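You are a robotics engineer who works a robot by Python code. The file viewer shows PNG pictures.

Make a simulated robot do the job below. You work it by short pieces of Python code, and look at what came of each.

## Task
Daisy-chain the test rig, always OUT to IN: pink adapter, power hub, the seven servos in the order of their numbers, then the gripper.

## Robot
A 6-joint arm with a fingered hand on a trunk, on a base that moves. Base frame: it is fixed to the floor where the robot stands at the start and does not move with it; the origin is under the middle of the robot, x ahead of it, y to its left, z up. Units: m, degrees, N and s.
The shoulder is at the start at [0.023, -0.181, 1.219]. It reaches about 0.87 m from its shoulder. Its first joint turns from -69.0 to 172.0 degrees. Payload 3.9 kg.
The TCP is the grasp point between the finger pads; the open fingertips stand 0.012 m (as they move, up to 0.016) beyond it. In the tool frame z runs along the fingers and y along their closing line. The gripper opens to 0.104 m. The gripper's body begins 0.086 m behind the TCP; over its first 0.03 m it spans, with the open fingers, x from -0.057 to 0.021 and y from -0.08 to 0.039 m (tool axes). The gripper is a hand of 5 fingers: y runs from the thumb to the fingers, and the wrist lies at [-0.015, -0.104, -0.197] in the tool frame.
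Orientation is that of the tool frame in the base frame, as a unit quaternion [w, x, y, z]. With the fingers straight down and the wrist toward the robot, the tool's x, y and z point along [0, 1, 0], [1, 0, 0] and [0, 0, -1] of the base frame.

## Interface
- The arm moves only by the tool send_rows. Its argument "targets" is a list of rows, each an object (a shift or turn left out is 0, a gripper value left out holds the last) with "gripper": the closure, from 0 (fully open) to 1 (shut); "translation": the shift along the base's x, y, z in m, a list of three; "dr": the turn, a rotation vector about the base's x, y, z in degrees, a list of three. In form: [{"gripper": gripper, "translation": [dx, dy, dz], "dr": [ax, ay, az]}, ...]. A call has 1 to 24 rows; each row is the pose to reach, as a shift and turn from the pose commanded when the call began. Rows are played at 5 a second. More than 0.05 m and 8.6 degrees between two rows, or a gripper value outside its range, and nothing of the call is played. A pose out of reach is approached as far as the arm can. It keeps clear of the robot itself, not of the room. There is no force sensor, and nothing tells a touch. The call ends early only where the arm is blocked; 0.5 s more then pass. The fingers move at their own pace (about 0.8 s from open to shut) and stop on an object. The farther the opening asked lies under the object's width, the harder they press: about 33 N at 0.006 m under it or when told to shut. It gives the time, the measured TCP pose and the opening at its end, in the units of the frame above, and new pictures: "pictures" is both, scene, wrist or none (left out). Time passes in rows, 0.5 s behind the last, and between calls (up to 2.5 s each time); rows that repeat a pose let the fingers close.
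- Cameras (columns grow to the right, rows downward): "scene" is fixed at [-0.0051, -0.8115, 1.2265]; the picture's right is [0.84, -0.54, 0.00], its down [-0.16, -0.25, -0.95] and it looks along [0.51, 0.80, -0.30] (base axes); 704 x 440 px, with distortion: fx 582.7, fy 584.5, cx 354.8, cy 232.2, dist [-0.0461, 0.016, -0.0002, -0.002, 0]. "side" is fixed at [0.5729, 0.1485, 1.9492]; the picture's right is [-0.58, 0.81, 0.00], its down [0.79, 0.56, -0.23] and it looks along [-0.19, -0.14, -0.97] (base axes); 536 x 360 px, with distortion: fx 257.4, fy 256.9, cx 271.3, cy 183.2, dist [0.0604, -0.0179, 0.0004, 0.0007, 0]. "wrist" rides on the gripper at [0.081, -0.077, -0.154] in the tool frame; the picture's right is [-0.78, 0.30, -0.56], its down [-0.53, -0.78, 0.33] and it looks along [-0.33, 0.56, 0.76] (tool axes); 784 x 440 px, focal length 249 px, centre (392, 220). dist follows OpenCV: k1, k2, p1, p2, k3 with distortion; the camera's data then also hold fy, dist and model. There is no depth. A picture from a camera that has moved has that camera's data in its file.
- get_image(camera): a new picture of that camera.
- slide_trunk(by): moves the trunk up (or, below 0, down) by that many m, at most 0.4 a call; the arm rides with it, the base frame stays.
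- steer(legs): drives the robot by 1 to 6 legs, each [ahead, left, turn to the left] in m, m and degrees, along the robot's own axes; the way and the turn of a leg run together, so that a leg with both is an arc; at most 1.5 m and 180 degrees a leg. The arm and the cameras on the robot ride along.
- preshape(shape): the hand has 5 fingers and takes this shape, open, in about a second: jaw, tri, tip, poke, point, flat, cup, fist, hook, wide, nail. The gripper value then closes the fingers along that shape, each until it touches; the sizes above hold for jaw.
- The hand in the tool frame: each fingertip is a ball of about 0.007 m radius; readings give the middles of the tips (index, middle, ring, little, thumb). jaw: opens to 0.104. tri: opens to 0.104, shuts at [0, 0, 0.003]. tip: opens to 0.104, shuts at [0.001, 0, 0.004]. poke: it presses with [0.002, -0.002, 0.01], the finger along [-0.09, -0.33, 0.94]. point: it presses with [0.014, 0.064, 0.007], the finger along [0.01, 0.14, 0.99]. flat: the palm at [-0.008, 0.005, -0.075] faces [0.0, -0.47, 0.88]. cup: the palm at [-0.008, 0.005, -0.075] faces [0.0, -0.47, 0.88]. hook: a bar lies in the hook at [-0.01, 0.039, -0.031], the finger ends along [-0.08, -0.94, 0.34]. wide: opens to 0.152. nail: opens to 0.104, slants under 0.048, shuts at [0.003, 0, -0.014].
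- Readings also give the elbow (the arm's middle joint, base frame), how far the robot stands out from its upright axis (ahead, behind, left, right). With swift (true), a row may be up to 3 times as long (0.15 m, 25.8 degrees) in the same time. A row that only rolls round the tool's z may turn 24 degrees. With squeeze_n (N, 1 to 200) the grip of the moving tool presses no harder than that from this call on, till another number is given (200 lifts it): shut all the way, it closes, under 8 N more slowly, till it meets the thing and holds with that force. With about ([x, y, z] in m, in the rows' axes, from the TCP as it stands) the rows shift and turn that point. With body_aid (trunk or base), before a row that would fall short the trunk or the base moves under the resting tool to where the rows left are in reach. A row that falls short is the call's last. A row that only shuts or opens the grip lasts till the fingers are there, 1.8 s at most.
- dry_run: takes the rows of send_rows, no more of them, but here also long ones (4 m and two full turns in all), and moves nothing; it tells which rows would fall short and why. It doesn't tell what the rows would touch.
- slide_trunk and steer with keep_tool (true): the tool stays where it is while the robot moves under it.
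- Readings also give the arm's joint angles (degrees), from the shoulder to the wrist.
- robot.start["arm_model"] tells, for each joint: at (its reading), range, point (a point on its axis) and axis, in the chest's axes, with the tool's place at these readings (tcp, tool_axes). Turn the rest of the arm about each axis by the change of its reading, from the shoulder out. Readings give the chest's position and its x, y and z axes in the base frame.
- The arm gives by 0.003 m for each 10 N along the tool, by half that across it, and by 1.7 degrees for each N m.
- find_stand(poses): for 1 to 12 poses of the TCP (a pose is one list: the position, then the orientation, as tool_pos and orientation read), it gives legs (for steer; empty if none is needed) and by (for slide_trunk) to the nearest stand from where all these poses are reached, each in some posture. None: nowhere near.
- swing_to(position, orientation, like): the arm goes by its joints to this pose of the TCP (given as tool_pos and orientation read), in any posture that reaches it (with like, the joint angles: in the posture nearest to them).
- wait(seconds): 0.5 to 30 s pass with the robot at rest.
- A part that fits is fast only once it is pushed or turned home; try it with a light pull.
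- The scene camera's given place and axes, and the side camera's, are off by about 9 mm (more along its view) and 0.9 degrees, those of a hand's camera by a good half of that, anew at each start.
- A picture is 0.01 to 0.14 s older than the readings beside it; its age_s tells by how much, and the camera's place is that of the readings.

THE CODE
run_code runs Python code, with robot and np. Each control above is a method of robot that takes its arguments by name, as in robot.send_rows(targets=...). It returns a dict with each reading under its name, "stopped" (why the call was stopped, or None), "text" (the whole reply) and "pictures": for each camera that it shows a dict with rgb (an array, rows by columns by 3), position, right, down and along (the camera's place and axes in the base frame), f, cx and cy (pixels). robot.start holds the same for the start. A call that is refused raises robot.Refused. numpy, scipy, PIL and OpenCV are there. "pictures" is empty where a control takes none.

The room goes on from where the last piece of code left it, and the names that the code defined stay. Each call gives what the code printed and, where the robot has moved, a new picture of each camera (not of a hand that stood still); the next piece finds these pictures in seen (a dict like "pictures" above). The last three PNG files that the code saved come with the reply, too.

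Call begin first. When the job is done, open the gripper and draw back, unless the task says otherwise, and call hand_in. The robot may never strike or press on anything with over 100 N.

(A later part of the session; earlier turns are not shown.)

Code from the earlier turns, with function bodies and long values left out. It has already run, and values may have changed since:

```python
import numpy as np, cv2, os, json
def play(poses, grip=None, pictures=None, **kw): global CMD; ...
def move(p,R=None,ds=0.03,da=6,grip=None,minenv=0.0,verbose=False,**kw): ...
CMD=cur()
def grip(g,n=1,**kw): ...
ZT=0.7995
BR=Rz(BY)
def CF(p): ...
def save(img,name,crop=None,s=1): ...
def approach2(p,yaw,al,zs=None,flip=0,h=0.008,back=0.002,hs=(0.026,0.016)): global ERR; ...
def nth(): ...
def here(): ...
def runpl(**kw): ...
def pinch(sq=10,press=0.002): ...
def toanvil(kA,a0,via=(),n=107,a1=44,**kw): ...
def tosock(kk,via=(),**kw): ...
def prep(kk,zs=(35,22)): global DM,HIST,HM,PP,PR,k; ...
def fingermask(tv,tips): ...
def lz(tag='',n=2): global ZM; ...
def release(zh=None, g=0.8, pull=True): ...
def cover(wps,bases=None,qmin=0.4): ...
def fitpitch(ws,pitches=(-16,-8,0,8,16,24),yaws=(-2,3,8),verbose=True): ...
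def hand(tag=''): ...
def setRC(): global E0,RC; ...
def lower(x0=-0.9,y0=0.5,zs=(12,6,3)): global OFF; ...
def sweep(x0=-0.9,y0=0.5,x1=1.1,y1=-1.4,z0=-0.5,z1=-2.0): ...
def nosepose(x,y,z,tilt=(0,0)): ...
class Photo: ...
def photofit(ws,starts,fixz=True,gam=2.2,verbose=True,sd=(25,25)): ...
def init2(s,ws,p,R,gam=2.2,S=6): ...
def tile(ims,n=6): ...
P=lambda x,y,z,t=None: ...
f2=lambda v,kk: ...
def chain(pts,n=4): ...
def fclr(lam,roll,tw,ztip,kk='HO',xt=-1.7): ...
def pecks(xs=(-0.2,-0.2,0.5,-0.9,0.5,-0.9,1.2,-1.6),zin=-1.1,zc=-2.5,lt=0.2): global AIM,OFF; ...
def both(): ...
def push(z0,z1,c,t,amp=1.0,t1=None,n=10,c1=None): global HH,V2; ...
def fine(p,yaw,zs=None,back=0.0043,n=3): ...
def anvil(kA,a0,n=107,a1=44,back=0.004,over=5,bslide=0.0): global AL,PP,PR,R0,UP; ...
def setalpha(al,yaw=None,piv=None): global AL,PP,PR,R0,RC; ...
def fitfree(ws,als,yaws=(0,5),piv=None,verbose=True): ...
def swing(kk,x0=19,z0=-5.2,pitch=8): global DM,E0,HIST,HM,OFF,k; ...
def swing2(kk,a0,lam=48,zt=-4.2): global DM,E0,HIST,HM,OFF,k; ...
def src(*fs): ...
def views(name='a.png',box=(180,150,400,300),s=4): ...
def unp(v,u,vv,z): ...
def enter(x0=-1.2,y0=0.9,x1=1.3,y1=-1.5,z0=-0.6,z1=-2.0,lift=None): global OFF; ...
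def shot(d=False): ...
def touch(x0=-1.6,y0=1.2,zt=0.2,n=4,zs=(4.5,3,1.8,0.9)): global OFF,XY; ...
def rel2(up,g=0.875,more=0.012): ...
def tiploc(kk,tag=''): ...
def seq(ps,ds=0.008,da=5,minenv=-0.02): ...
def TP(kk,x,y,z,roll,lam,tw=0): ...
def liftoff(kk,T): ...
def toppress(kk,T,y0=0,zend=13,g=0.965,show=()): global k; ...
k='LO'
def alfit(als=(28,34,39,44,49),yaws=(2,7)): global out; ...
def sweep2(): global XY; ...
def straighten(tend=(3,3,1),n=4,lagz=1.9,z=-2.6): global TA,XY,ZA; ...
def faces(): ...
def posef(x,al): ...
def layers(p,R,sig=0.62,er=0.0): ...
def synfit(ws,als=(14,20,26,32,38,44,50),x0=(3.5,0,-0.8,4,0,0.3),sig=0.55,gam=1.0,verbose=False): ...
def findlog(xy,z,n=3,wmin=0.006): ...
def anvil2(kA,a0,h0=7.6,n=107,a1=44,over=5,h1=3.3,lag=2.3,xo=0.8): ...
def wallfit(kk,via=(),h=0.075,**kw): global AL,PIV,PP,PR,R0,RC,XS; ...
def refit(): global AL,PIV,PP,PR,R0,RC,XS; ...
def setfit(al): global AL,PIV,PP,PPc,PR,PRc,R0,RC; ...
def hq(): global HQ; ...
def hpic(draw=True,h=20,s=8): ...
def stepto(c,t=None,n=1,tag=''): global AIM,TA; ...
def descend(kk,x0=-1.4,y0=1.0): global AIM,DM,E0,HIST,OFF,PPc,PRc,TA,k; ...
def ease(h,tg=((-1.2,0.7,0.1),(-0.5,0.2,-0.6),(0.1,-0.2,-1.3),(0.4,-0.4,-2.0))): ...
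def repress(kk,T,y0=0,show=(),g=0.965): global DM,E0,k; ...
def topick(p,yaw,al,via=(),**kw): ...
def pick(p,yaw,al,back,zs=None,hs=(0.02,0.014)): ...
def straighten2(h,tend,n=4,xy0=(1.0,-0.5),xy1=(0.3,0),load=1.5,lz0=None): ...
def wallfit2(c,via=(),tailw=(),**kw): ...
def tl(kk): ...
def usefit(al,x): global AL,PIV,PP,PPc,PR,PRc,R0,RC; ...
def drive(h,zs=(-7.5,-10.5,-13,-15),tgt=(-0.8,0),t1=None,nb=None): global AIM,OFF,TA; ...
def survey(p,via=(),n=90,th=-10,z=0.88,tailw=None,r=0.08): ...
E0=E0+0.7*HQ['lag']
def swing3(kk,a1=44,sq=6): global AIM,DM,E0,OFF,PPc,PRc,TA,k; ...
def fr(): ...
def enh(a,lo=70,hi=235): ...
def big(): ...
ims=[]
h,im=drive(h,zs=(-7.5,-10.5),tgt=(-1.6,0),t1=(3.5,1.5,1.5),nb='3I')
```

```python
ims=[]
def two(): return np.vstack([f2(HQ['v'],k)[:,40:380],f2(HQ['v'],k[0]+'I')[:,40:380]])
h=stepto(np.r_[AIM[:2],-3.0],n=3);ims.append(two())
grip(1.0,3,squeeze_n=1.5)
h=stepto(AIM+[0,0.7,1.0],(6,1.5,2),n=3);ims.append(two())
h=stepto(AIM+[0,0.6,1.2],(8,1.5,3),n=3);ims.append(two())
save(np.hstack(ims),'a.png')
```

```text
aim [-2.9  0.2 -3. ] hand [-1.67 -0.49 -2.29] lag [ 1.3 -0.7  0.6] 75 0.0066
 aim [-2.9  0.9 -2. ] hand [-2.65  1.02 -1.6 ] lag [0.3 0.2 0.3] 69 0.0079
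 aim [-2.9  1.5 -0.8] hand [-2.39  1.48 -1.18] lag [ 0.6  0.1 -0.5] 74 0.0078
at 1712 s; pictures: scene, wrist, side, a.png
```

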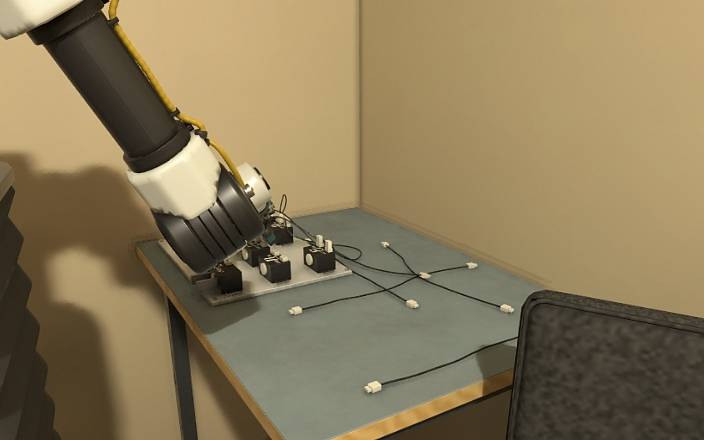

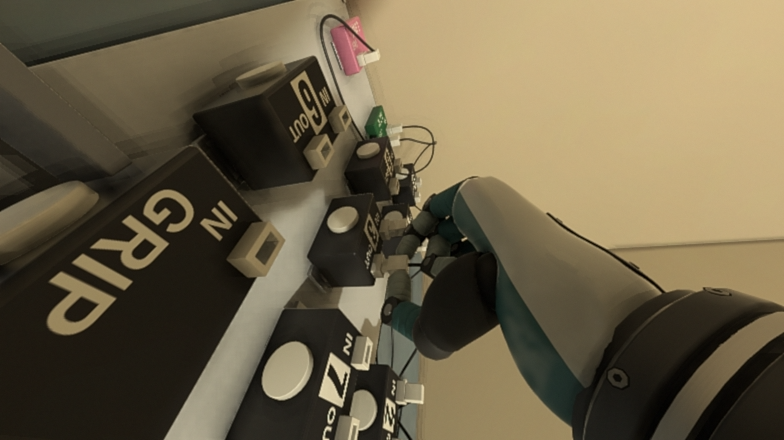

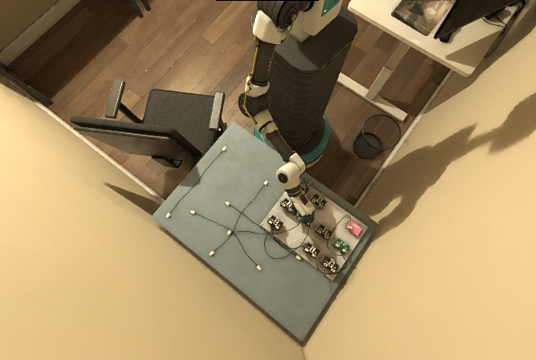

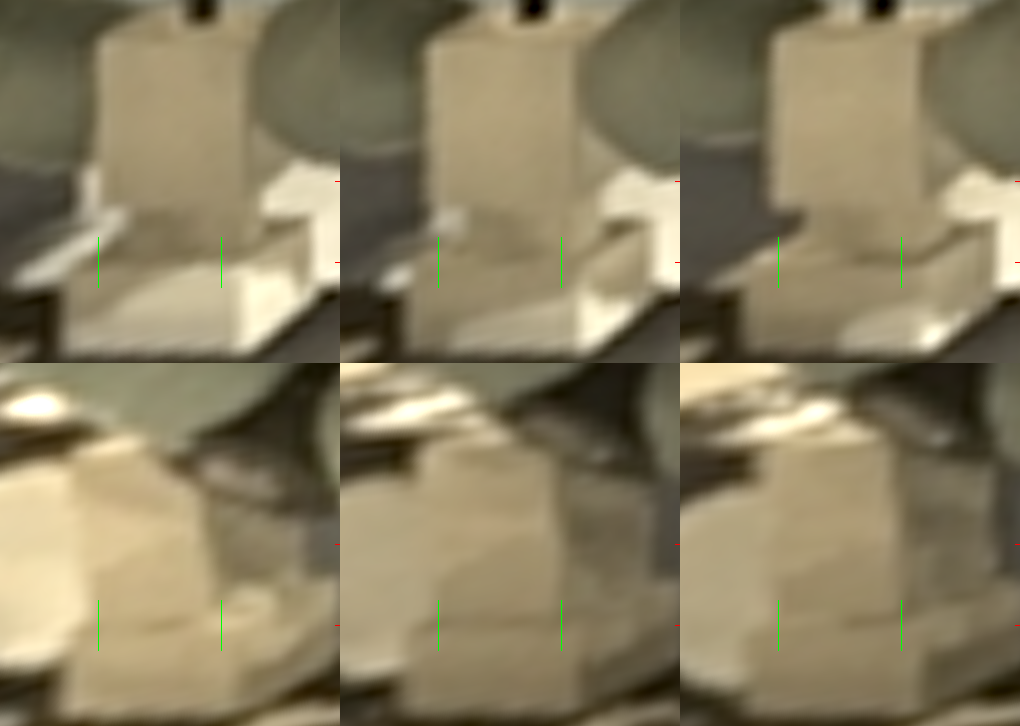

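```python
h=stepto(AIM+[0.4,0,1.7],(8,1.5,3),n=3);a=two()
grip(1.0,3,squeeze_n=12)
h,im=drive(h,zs=(-4,-7.5),tgt=(-2.2,1.2),t1=(8,1.5,3),nb='3I');save(np.hstack([a,im]),'a.png')
```

```text
aim [-2.5  1.5  0.9] hand [-1.96  1.95  0.63] lag [ 0.6  0.5 -0.4] 80 0.0077
push -4.0 lag [0.8 0.1 3.8] hand [-1.94  0.84 -0.12] (73, 91) [0.11 0.12 0.1 ] 0.0066
push -7.5 lag [ 0.8 -0.1  6.3] hand [-2.12  1.   -1.15] (73, 94) [0.19 0.15 0.12] 0.0068
at 1719 s; pictures: scene, wrist, side, a.png
```

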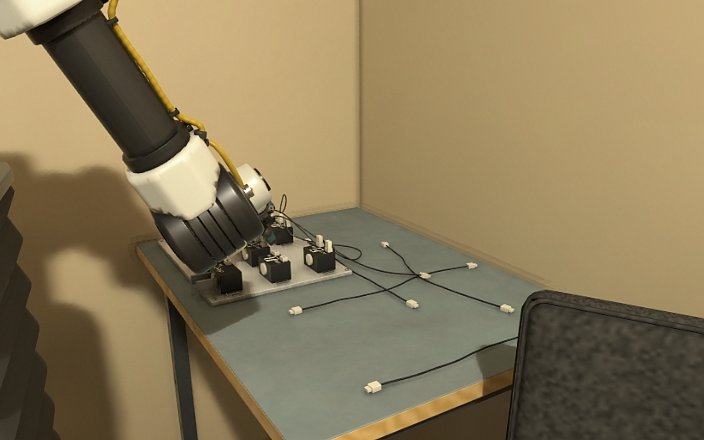

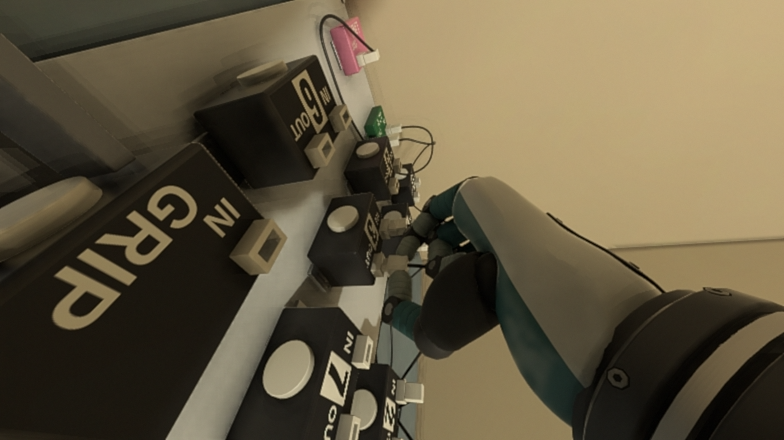

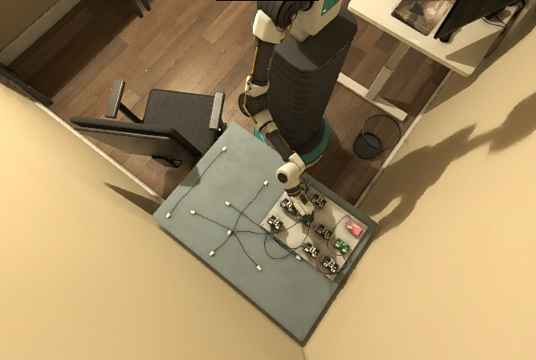

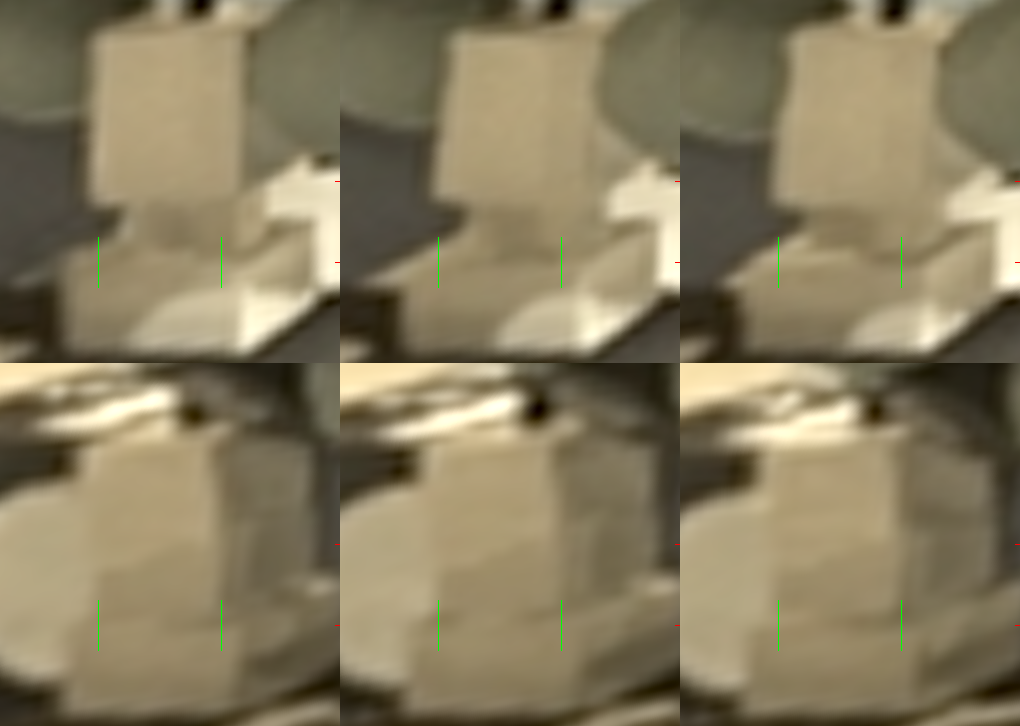

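```python
h,im=drive(h,zs=(-8.5,-11),tgt=(-2.2,2.3),t1=(8,1.5,3),nb='3I');save(im,'a.png')
```

```text
push -8.5 lag [ 1.  -0.8  6.7] hand [-2.    1.47 -1.75] (74, 94) [0.11 0.12 0.1 ] 0.0072
push -11.0 lag [ 1.9 -1.1  8.8] hand [-1.28  1.89 -2.21] (74, 93) [0.11 0.14 0.09] 0.0077
at 1724 s; pictures: scene, wrist, side, a.png
```

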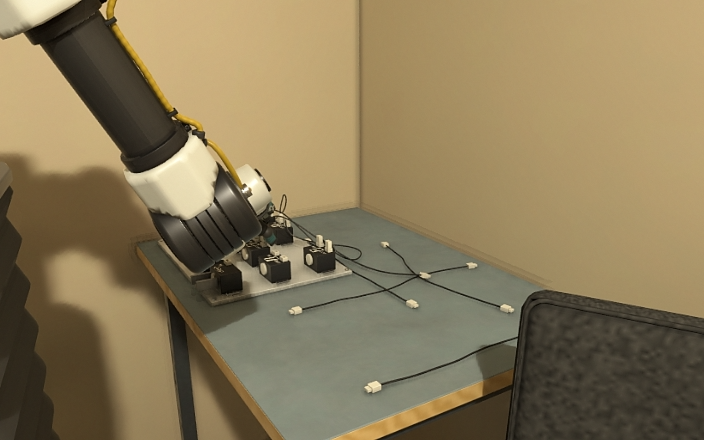

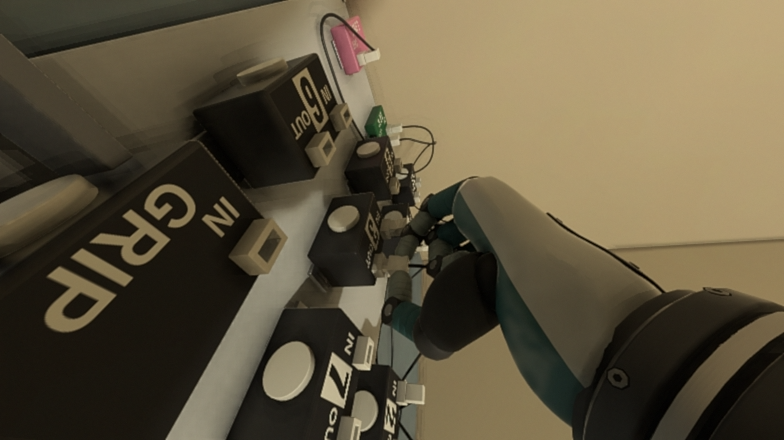

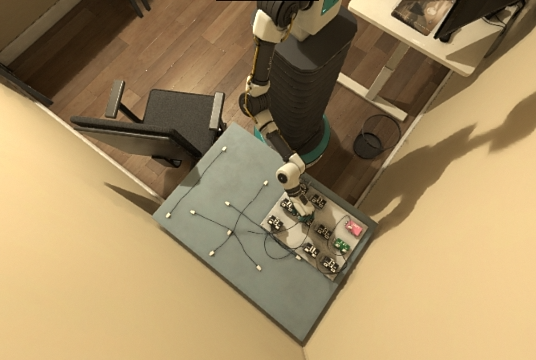

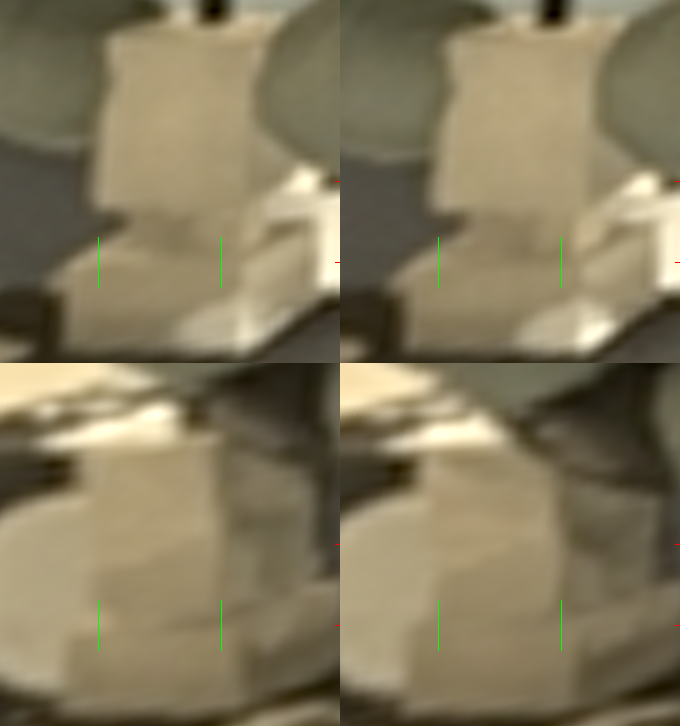

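```python
h=stepto(np.r_[AIM[:2]+[0.5,-0.6],-2.8],n=3);a=two()
grip(1.0,3,squeeze_n=1.5)
r,v2=tiploc(k);h=hq()
save(np.hstack([a,two()]),'a.png');save(hpic(False,40,9),'b.png')
```

```text
aim [-2.7  2.4 -2.8] hand [-1.38  1.38 -1.39] lag [ 1.4 -1.   1.3] 72 0.007
 lag [ 1.4 -0.   1.6] hand [-1.34  2.35 -1.14] (76, 95) [0.11 0.12 0.09] 0.0077
  tips [[0.9, 11.4, 14.8], [2.6, -12.8, 12.2]]
at 1726 s; pictures: scene, wrist, side, a.png, b.png
```

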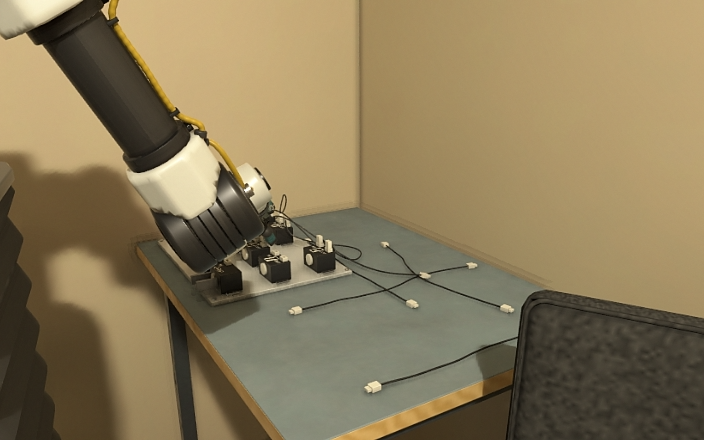

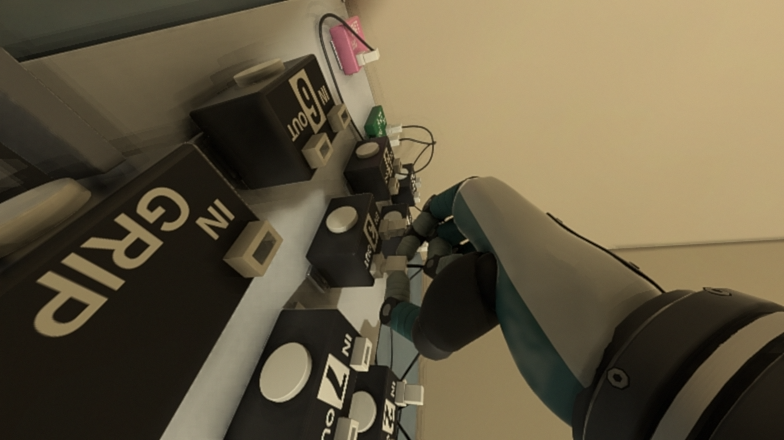

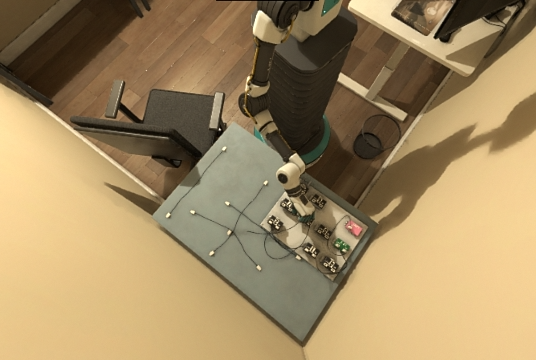

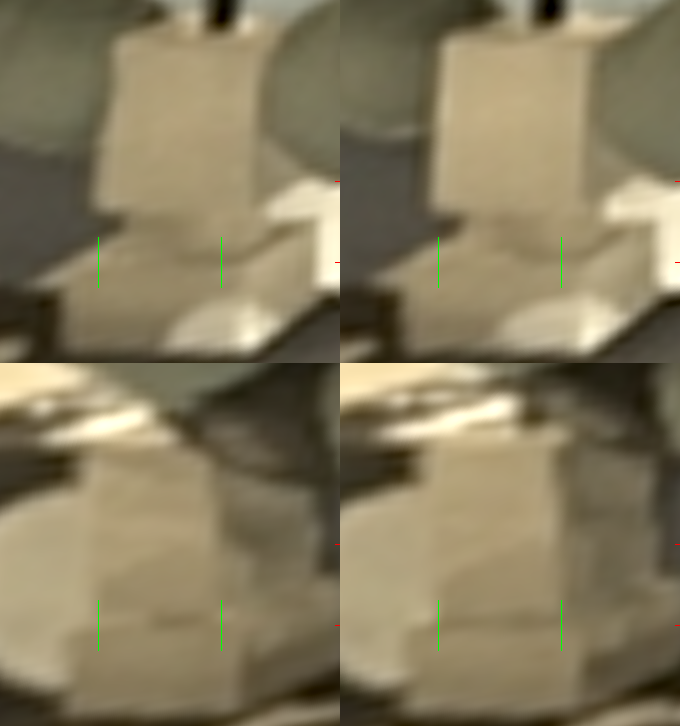

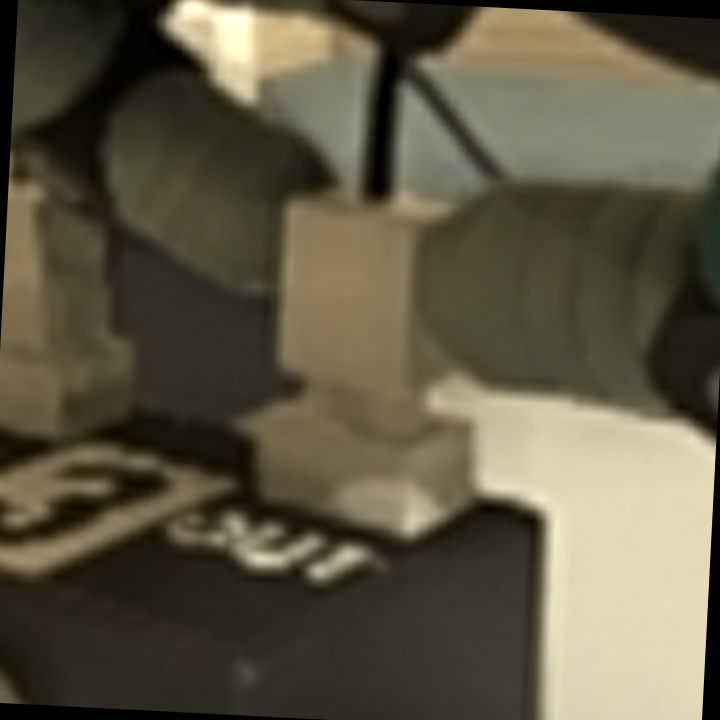

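```python
h=stepto(AIM+[-1.2,0.7,3.6],(8,1.5,2),n=4);a=two();r,v2=tiploc(k)
grip(1.0,3,squeeze_n=21);r,v2=tiploc(k);h=hq()
save(np.hstack([a,two()]),'a.png')
```

```text
aim [-3.9  3.1  0.8] hand [-3.12  3.04 -0.06] lag [ 0.8 -0.1 -1. ] 78 0.0085
 lag [ 0.8 -0.  -1. ] hand [-3.12  3.04 -0.06] (80, 100) [0.11 0.11 0.1 ] 0.0085
  tips [[-0.7, 12.0, 15.9], [0.0, -11.3, 12.9]]
 lag [ 0.9 -0.7 -0.7] hand [-3.05  2.42  0.19] (80, 103) [0.11 0.13 0.1 ] 0.0061
  tips [[-2.2, 10.1, 16.3], [1.4, -13.4, 12.3]]
at 1728 s; pictures: scene, wrist, side, a.png
```

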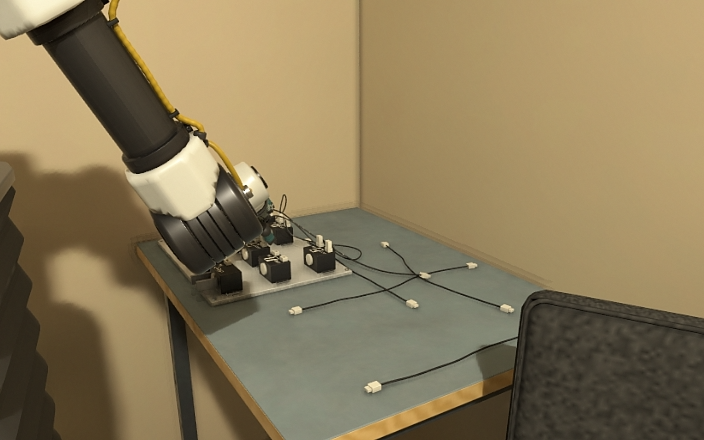

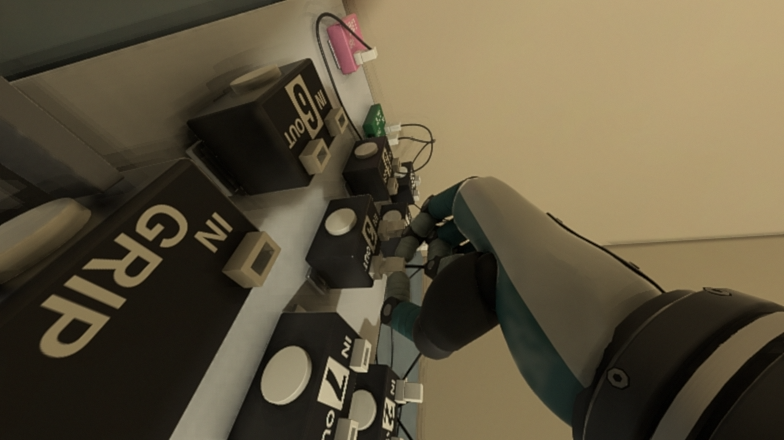

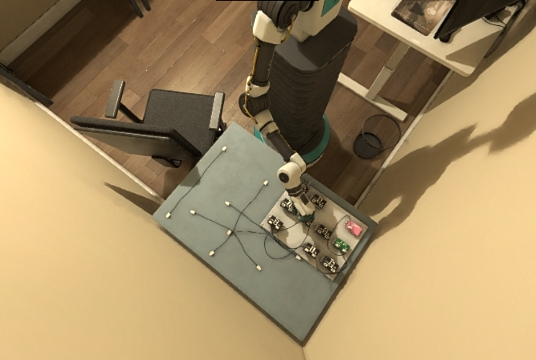

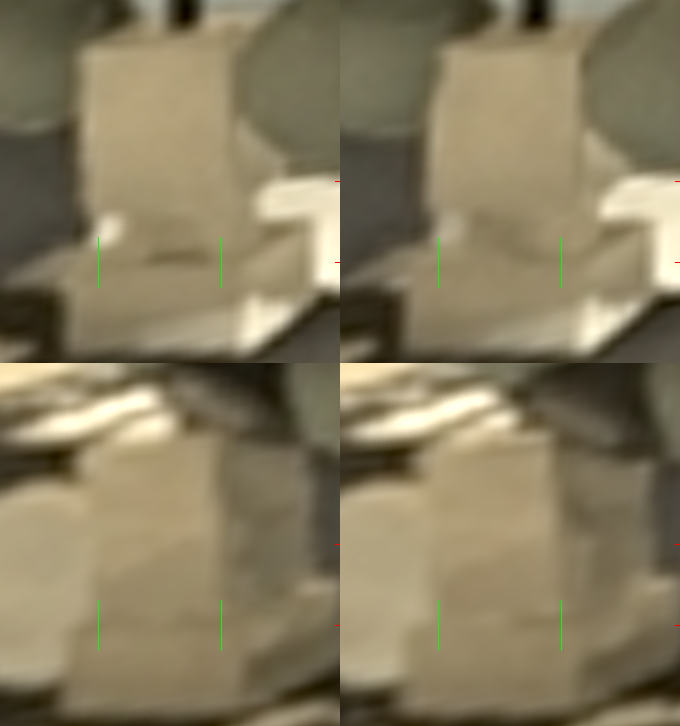

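```python
grip(1.0,3,squeeze_n=1.5);h=stepto(AIM+[0.4,-0.4,0.3],n=1)
rel2(0.0005,g=0.875,more=0.012);h=hq();a=two()
T=(6,40,10);seq([TP(k,-0.5,0,27.5,*T)],ds=0.004,da=3);hq();E0=E0+0.7*HQ['lag'];save(np.hstack([a,two()]),'a.png');save(hpic(False,40,9),'b.png')
```

```text
aim [-3.5  2.7  1.1] hand [-3.09  3.33  0.66] lag [ 0.5  0.6 -0.5] 79 0.0077
at 1734 s; pictures: scene, wrist, side, a.png, b.png
```

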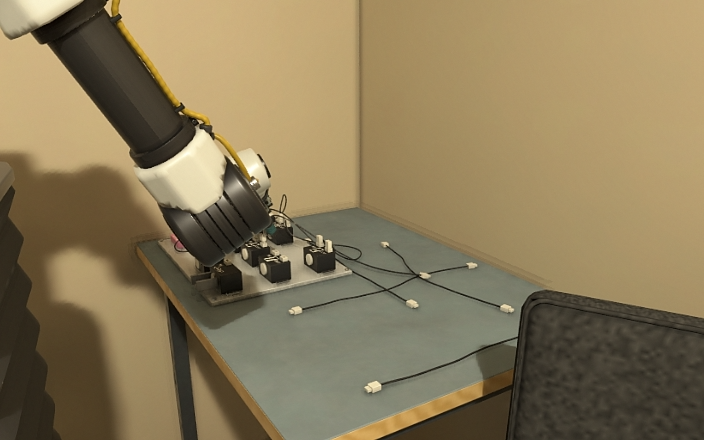

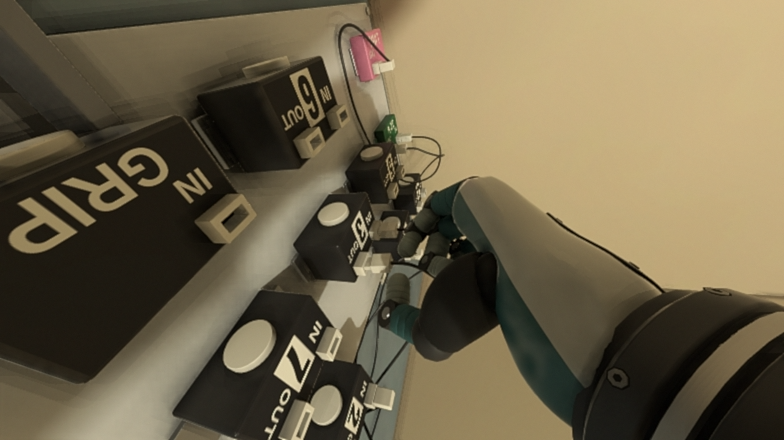

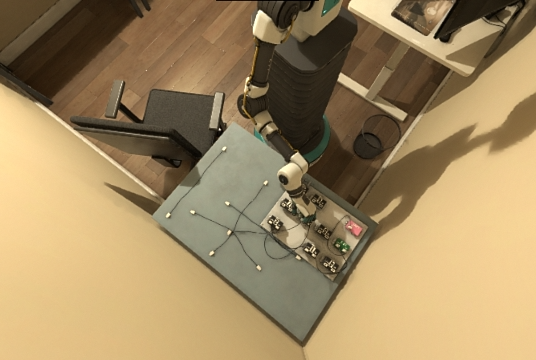

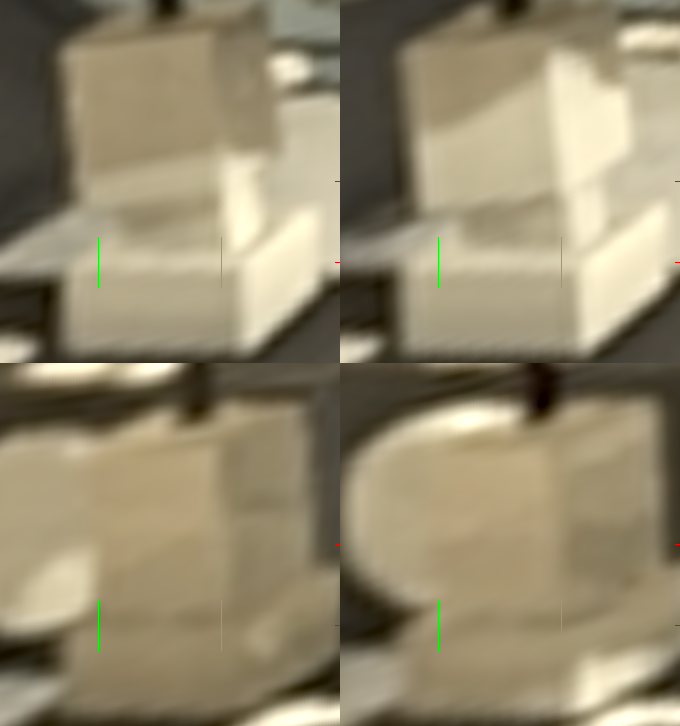

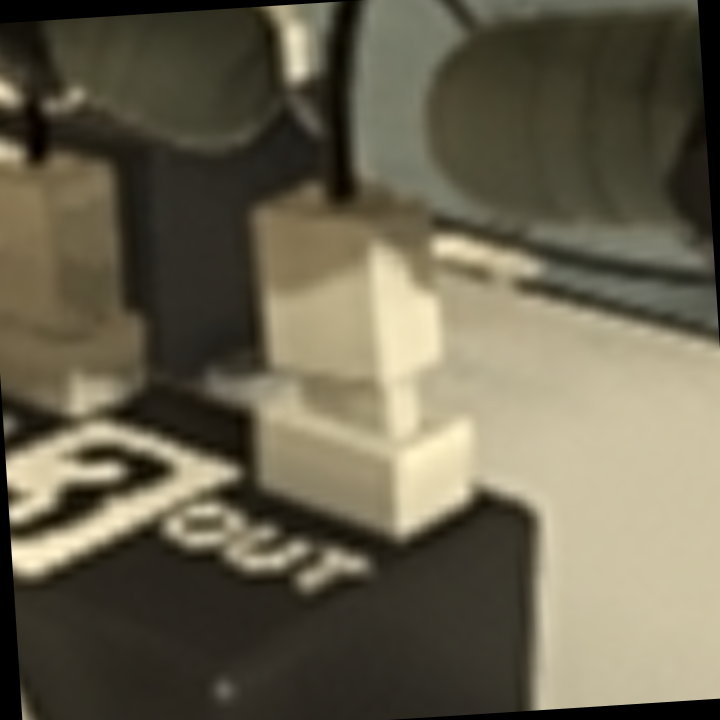

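```python
play([TP(k,-1.0,1.8,27,*T)]*2);grip(0.975,3,squeeze_n=20)
ims=[]
play([TP(k,-1.0,y,z,*T) for y,z in ((1.8,25.5),(1.5,24.2),(1.0,23),(0.6,22),(0.3,21))]);r,v2=tiploc(k);ims.append(f2(v2,k))
play([TP(k,-0.8+1.0*np.sin(4*np.pi*s),0.5*np.sin(2*np.pi*s),21-4*s,*T) for s in np.linspace(0,1,11)[1:]]);r,v2=tiploc(k);ims.append(f2(v2,k));ims.append(f2(v2,'3I'))
save(np.hstack(ims),'a.png')
```

```text
lag [ 0.9 -0.4  4. ] hand [-1.47  0.59  9.55] (91, 117) [0.14 0.12 0.1 ] 0.0043
  tips [[-1.5, 8.3, 25.1], [2.1, -9.3, 26.0]]
 lag [ 0.3 -1.   5. ] hand [-1.79 -0.34  6.52] (84, 108) [0.14 0.12 0.11] 0.0044
  tips [[-1.0, 8.0, 21.1], [0.4, -9.4, 22.1]]
at 1741 s; pictures: scene, wrist, side, a.png
```

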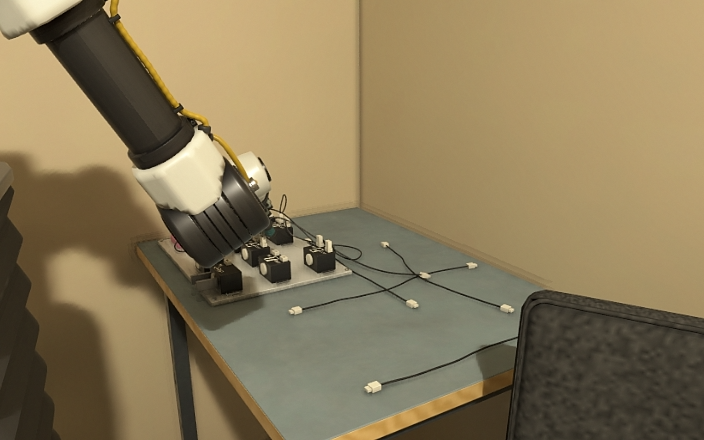

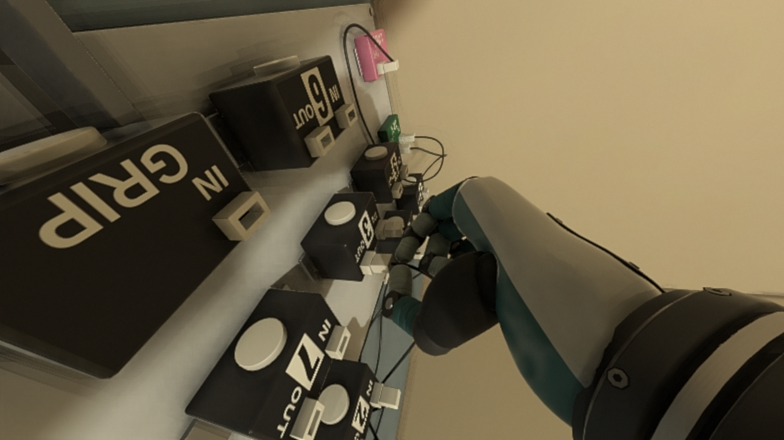

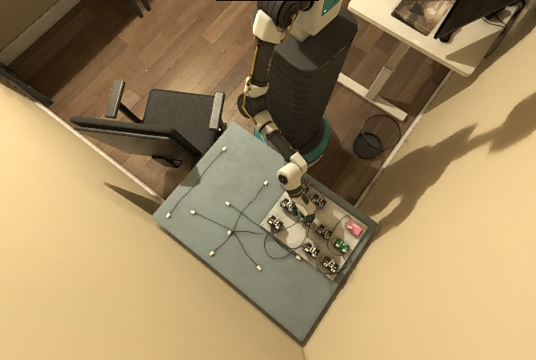

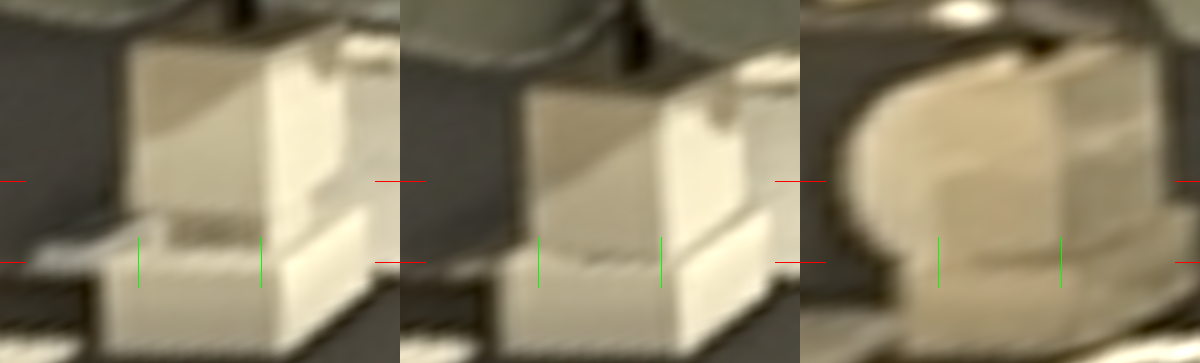

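```python
play([TP(k,-0.8+1.2*np.sin(4*np.pi*s),0.3+0.6*np.sin(2*np.pi*s),17-4*min(1,2*s),*T) for s in np.linspace(0,1,13)[1:]]);r,v2=tiploc(k);a=f2(v2,k)
liftoff(k,T);h,v2=hand();a=np.hstack([a,f2(v2,'3O'),f2(v2,'3I')]);save(a,'a.png')
```

```text
lag [0.2 0.1 5.8] hand [-1.9   1.12  3.37] (74, 95) [0.17 0.14 0.11] 0.0025
  tips [[-1.1, 9.5, 18.0], [1.9, -5.8, 21.5]]
 lag [ 0.2 -1.3 -0. ] hand [-21.37  -4.01  14.57] (77, 97) [0.13 0.12 0.11] 0.0104
at 1748 s; pictures: scene, wrist, side, a.png
```

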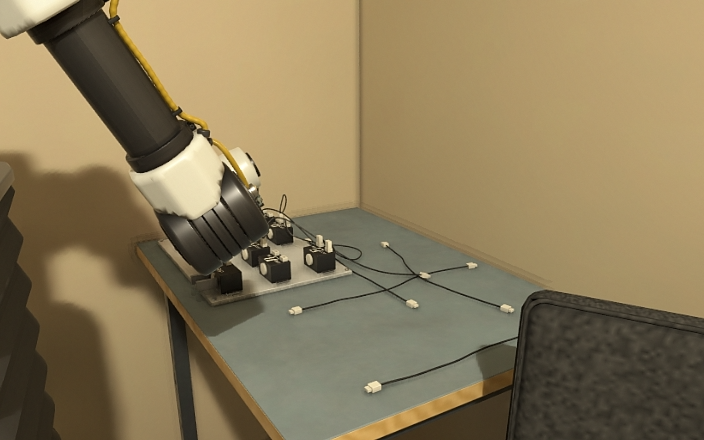

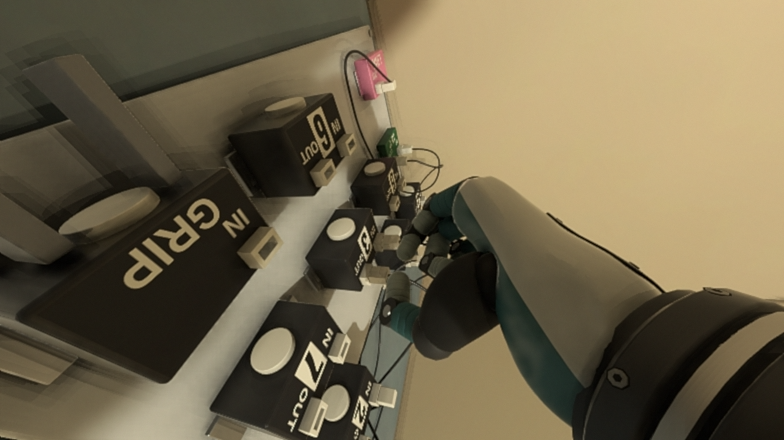

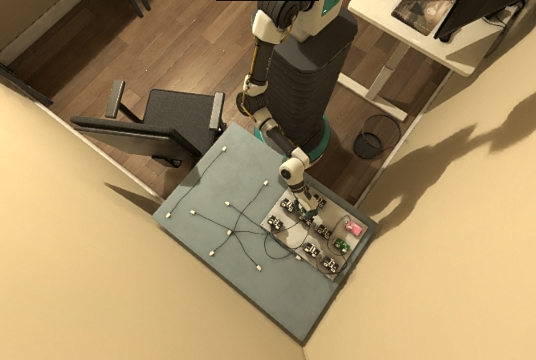

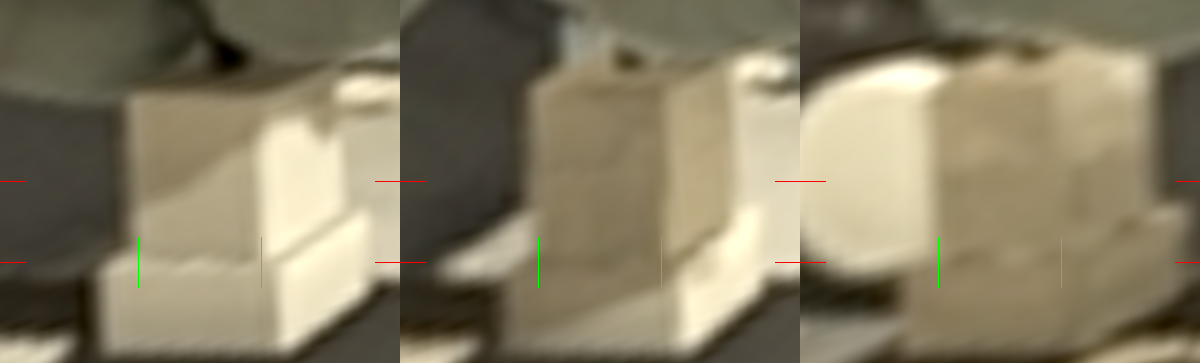

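```python
move(CMD[0]+BR@[-0.005,0,0.004]);im=repress('3I',(2,40,-10),y0=0.5,show=('3O',),g=0.97);save(im,'a.png')
```

```text
loc e [-0.2  1.3 -2.8] d [ 0.6 -0.6  1.3  0.  -0.   0. ] (82, 111, array([0.17, 0.08, 0.13, 0.07, 0.08, 0.05]))
 lag [0.2 1.2 8.1] hand [-1.69  1.09  5.57] (69, 92) [0.15 0.09 0.12] 0.0024
  tips [[0.2, 7.6, 20.2], [-1.8, -6.7, 22.7]]
 lag [ 0.4 -0.6 -0.2] hand [-20.93   2.92  14.3 ] (73, 98) [0.17 0.09 0.14] 0.0105
at 1763 s; pictures: scene, wrist, side, a.png
```

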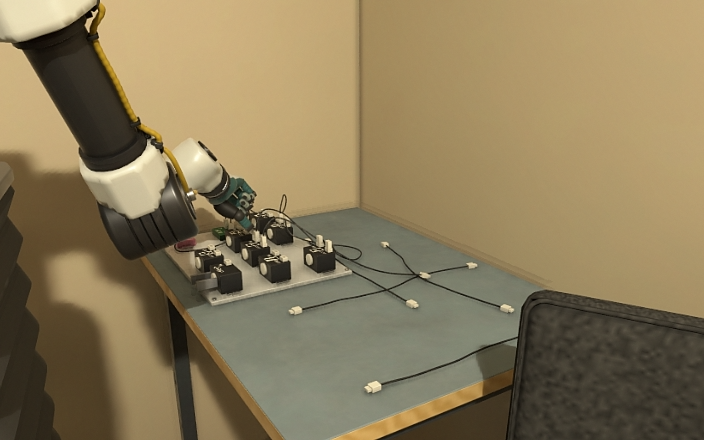

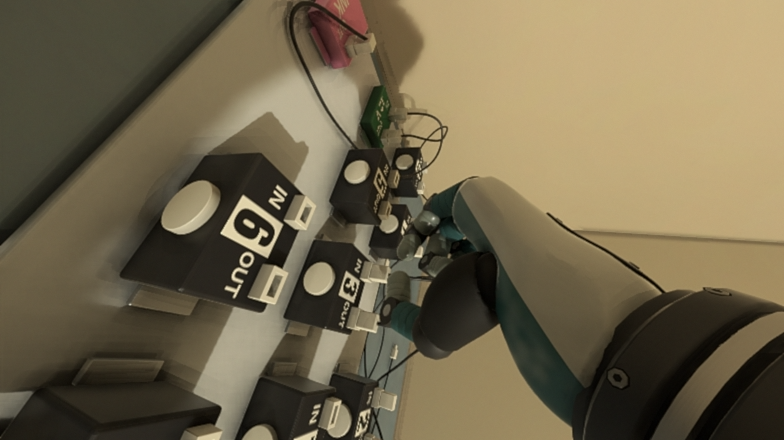

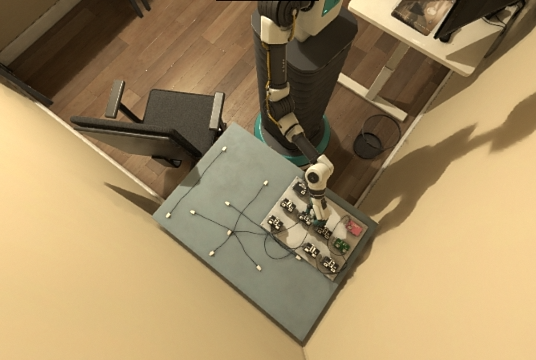

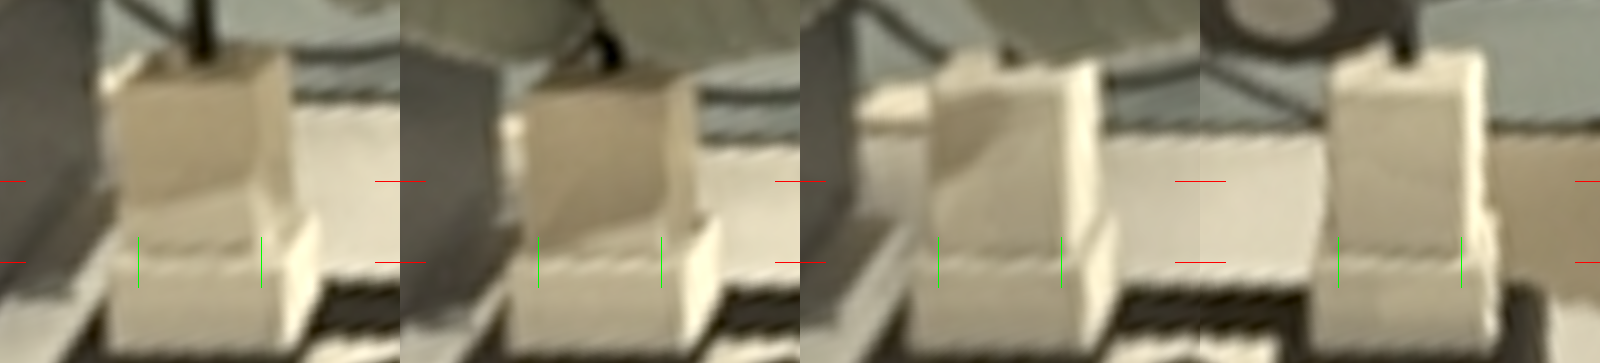

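```python
move(CMD[0]+BR@[-0.015,0,0.02])
s_=CF(robot.get_image(camera='scene')['pictures']['scene'])
for nm,(u,v) in dict(B=(424,276),F1=(385,245),F2=(507,309),C1=(295,311),C2=(472,266),E2=(412,304),A1=(373,387)).items(): print(nm,np.round(unp(s_,u,v,ZT+0.004),3))
p=unp(s_,424,276,ZT+0.004)
save(cv2.resize(s_['rgb'][180:340,260:540].astype(np.uint8),None,fx=5,fy=5,interpolation=cv2.INTER_CUBIC),'a.png')
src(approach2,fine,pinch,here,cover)
```

```text
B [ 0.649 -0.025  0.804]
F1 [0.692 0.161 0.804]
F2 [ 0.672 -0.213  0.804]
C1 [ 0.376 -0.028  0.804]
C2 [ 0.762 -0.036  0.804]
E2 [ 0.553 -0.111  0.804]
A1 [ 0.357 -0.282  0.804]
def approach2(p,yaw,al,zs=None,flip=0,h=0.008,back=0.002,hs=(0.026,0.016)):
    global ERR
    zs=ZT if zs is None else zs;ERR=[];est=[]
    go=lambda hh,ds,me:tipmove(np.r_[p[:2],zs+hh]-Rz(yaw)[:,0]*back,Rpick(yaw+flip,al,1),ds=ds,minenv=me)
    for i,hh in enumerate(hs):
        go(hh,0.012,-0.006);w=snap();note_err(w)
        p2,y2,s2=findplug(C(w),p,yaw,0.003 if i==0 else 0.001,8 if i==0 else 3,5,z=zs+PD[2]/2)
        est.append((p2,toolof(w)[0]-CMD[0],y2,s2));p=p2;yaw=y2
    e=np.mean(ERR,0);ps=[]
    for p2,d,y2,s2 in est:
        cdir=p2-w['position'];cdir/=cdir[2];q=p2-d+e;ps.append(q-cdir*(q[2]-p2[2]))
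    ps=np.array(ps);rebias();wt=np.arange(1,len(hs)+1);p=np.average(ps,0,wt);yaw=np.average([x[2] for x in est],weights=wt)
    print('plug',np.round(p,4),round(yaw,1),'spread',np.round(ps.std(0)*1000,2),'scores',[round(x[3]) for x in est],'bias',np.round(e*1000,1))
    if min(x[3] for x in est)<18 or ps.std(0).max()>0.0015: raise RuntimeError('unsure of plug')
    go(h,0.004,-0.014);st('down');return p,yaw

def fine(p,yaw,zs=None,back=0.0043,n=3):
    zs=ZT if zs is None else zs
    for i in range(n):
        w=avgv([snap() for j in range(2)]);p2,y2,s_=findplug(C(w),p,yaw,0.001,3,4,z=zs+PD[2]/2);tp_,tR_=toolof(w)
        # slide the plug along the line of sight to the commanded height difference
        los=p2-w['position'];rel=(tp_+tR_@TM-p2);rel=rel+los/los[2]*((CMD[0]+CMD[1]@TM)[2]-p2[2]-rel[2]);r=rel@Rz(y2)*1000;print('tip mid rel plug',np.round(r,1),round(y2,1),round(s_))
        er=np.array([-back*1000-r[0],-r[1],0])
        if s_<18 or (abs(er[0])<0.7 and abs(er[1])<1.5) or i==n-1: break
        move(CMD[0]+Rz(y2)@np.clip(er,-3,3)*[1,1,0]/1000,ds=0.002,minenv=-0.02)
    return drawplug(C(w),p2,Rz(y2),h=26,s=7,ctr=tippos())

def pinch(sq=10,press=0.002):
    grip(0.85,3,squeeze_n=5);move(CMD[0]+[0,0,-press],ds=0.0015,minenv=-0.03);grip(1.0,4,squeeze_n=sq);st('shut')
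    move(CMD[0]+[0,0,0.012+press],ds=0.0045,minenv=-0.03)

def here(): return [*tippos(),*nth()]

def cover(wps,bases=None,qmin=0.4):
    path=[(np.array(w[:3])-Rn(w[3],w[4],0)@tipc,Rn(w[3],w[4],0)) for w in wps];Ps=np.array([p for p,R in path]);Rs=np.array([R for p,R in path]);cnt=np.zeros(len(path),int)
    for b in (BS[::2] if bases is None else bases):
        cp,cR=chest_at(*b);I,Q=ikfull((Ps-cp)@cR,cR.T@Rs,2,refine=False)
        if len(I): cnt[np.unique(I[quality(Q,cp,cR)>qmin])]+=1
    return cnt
at 1764 s; pictures: scene, wrist, side, a.png
```

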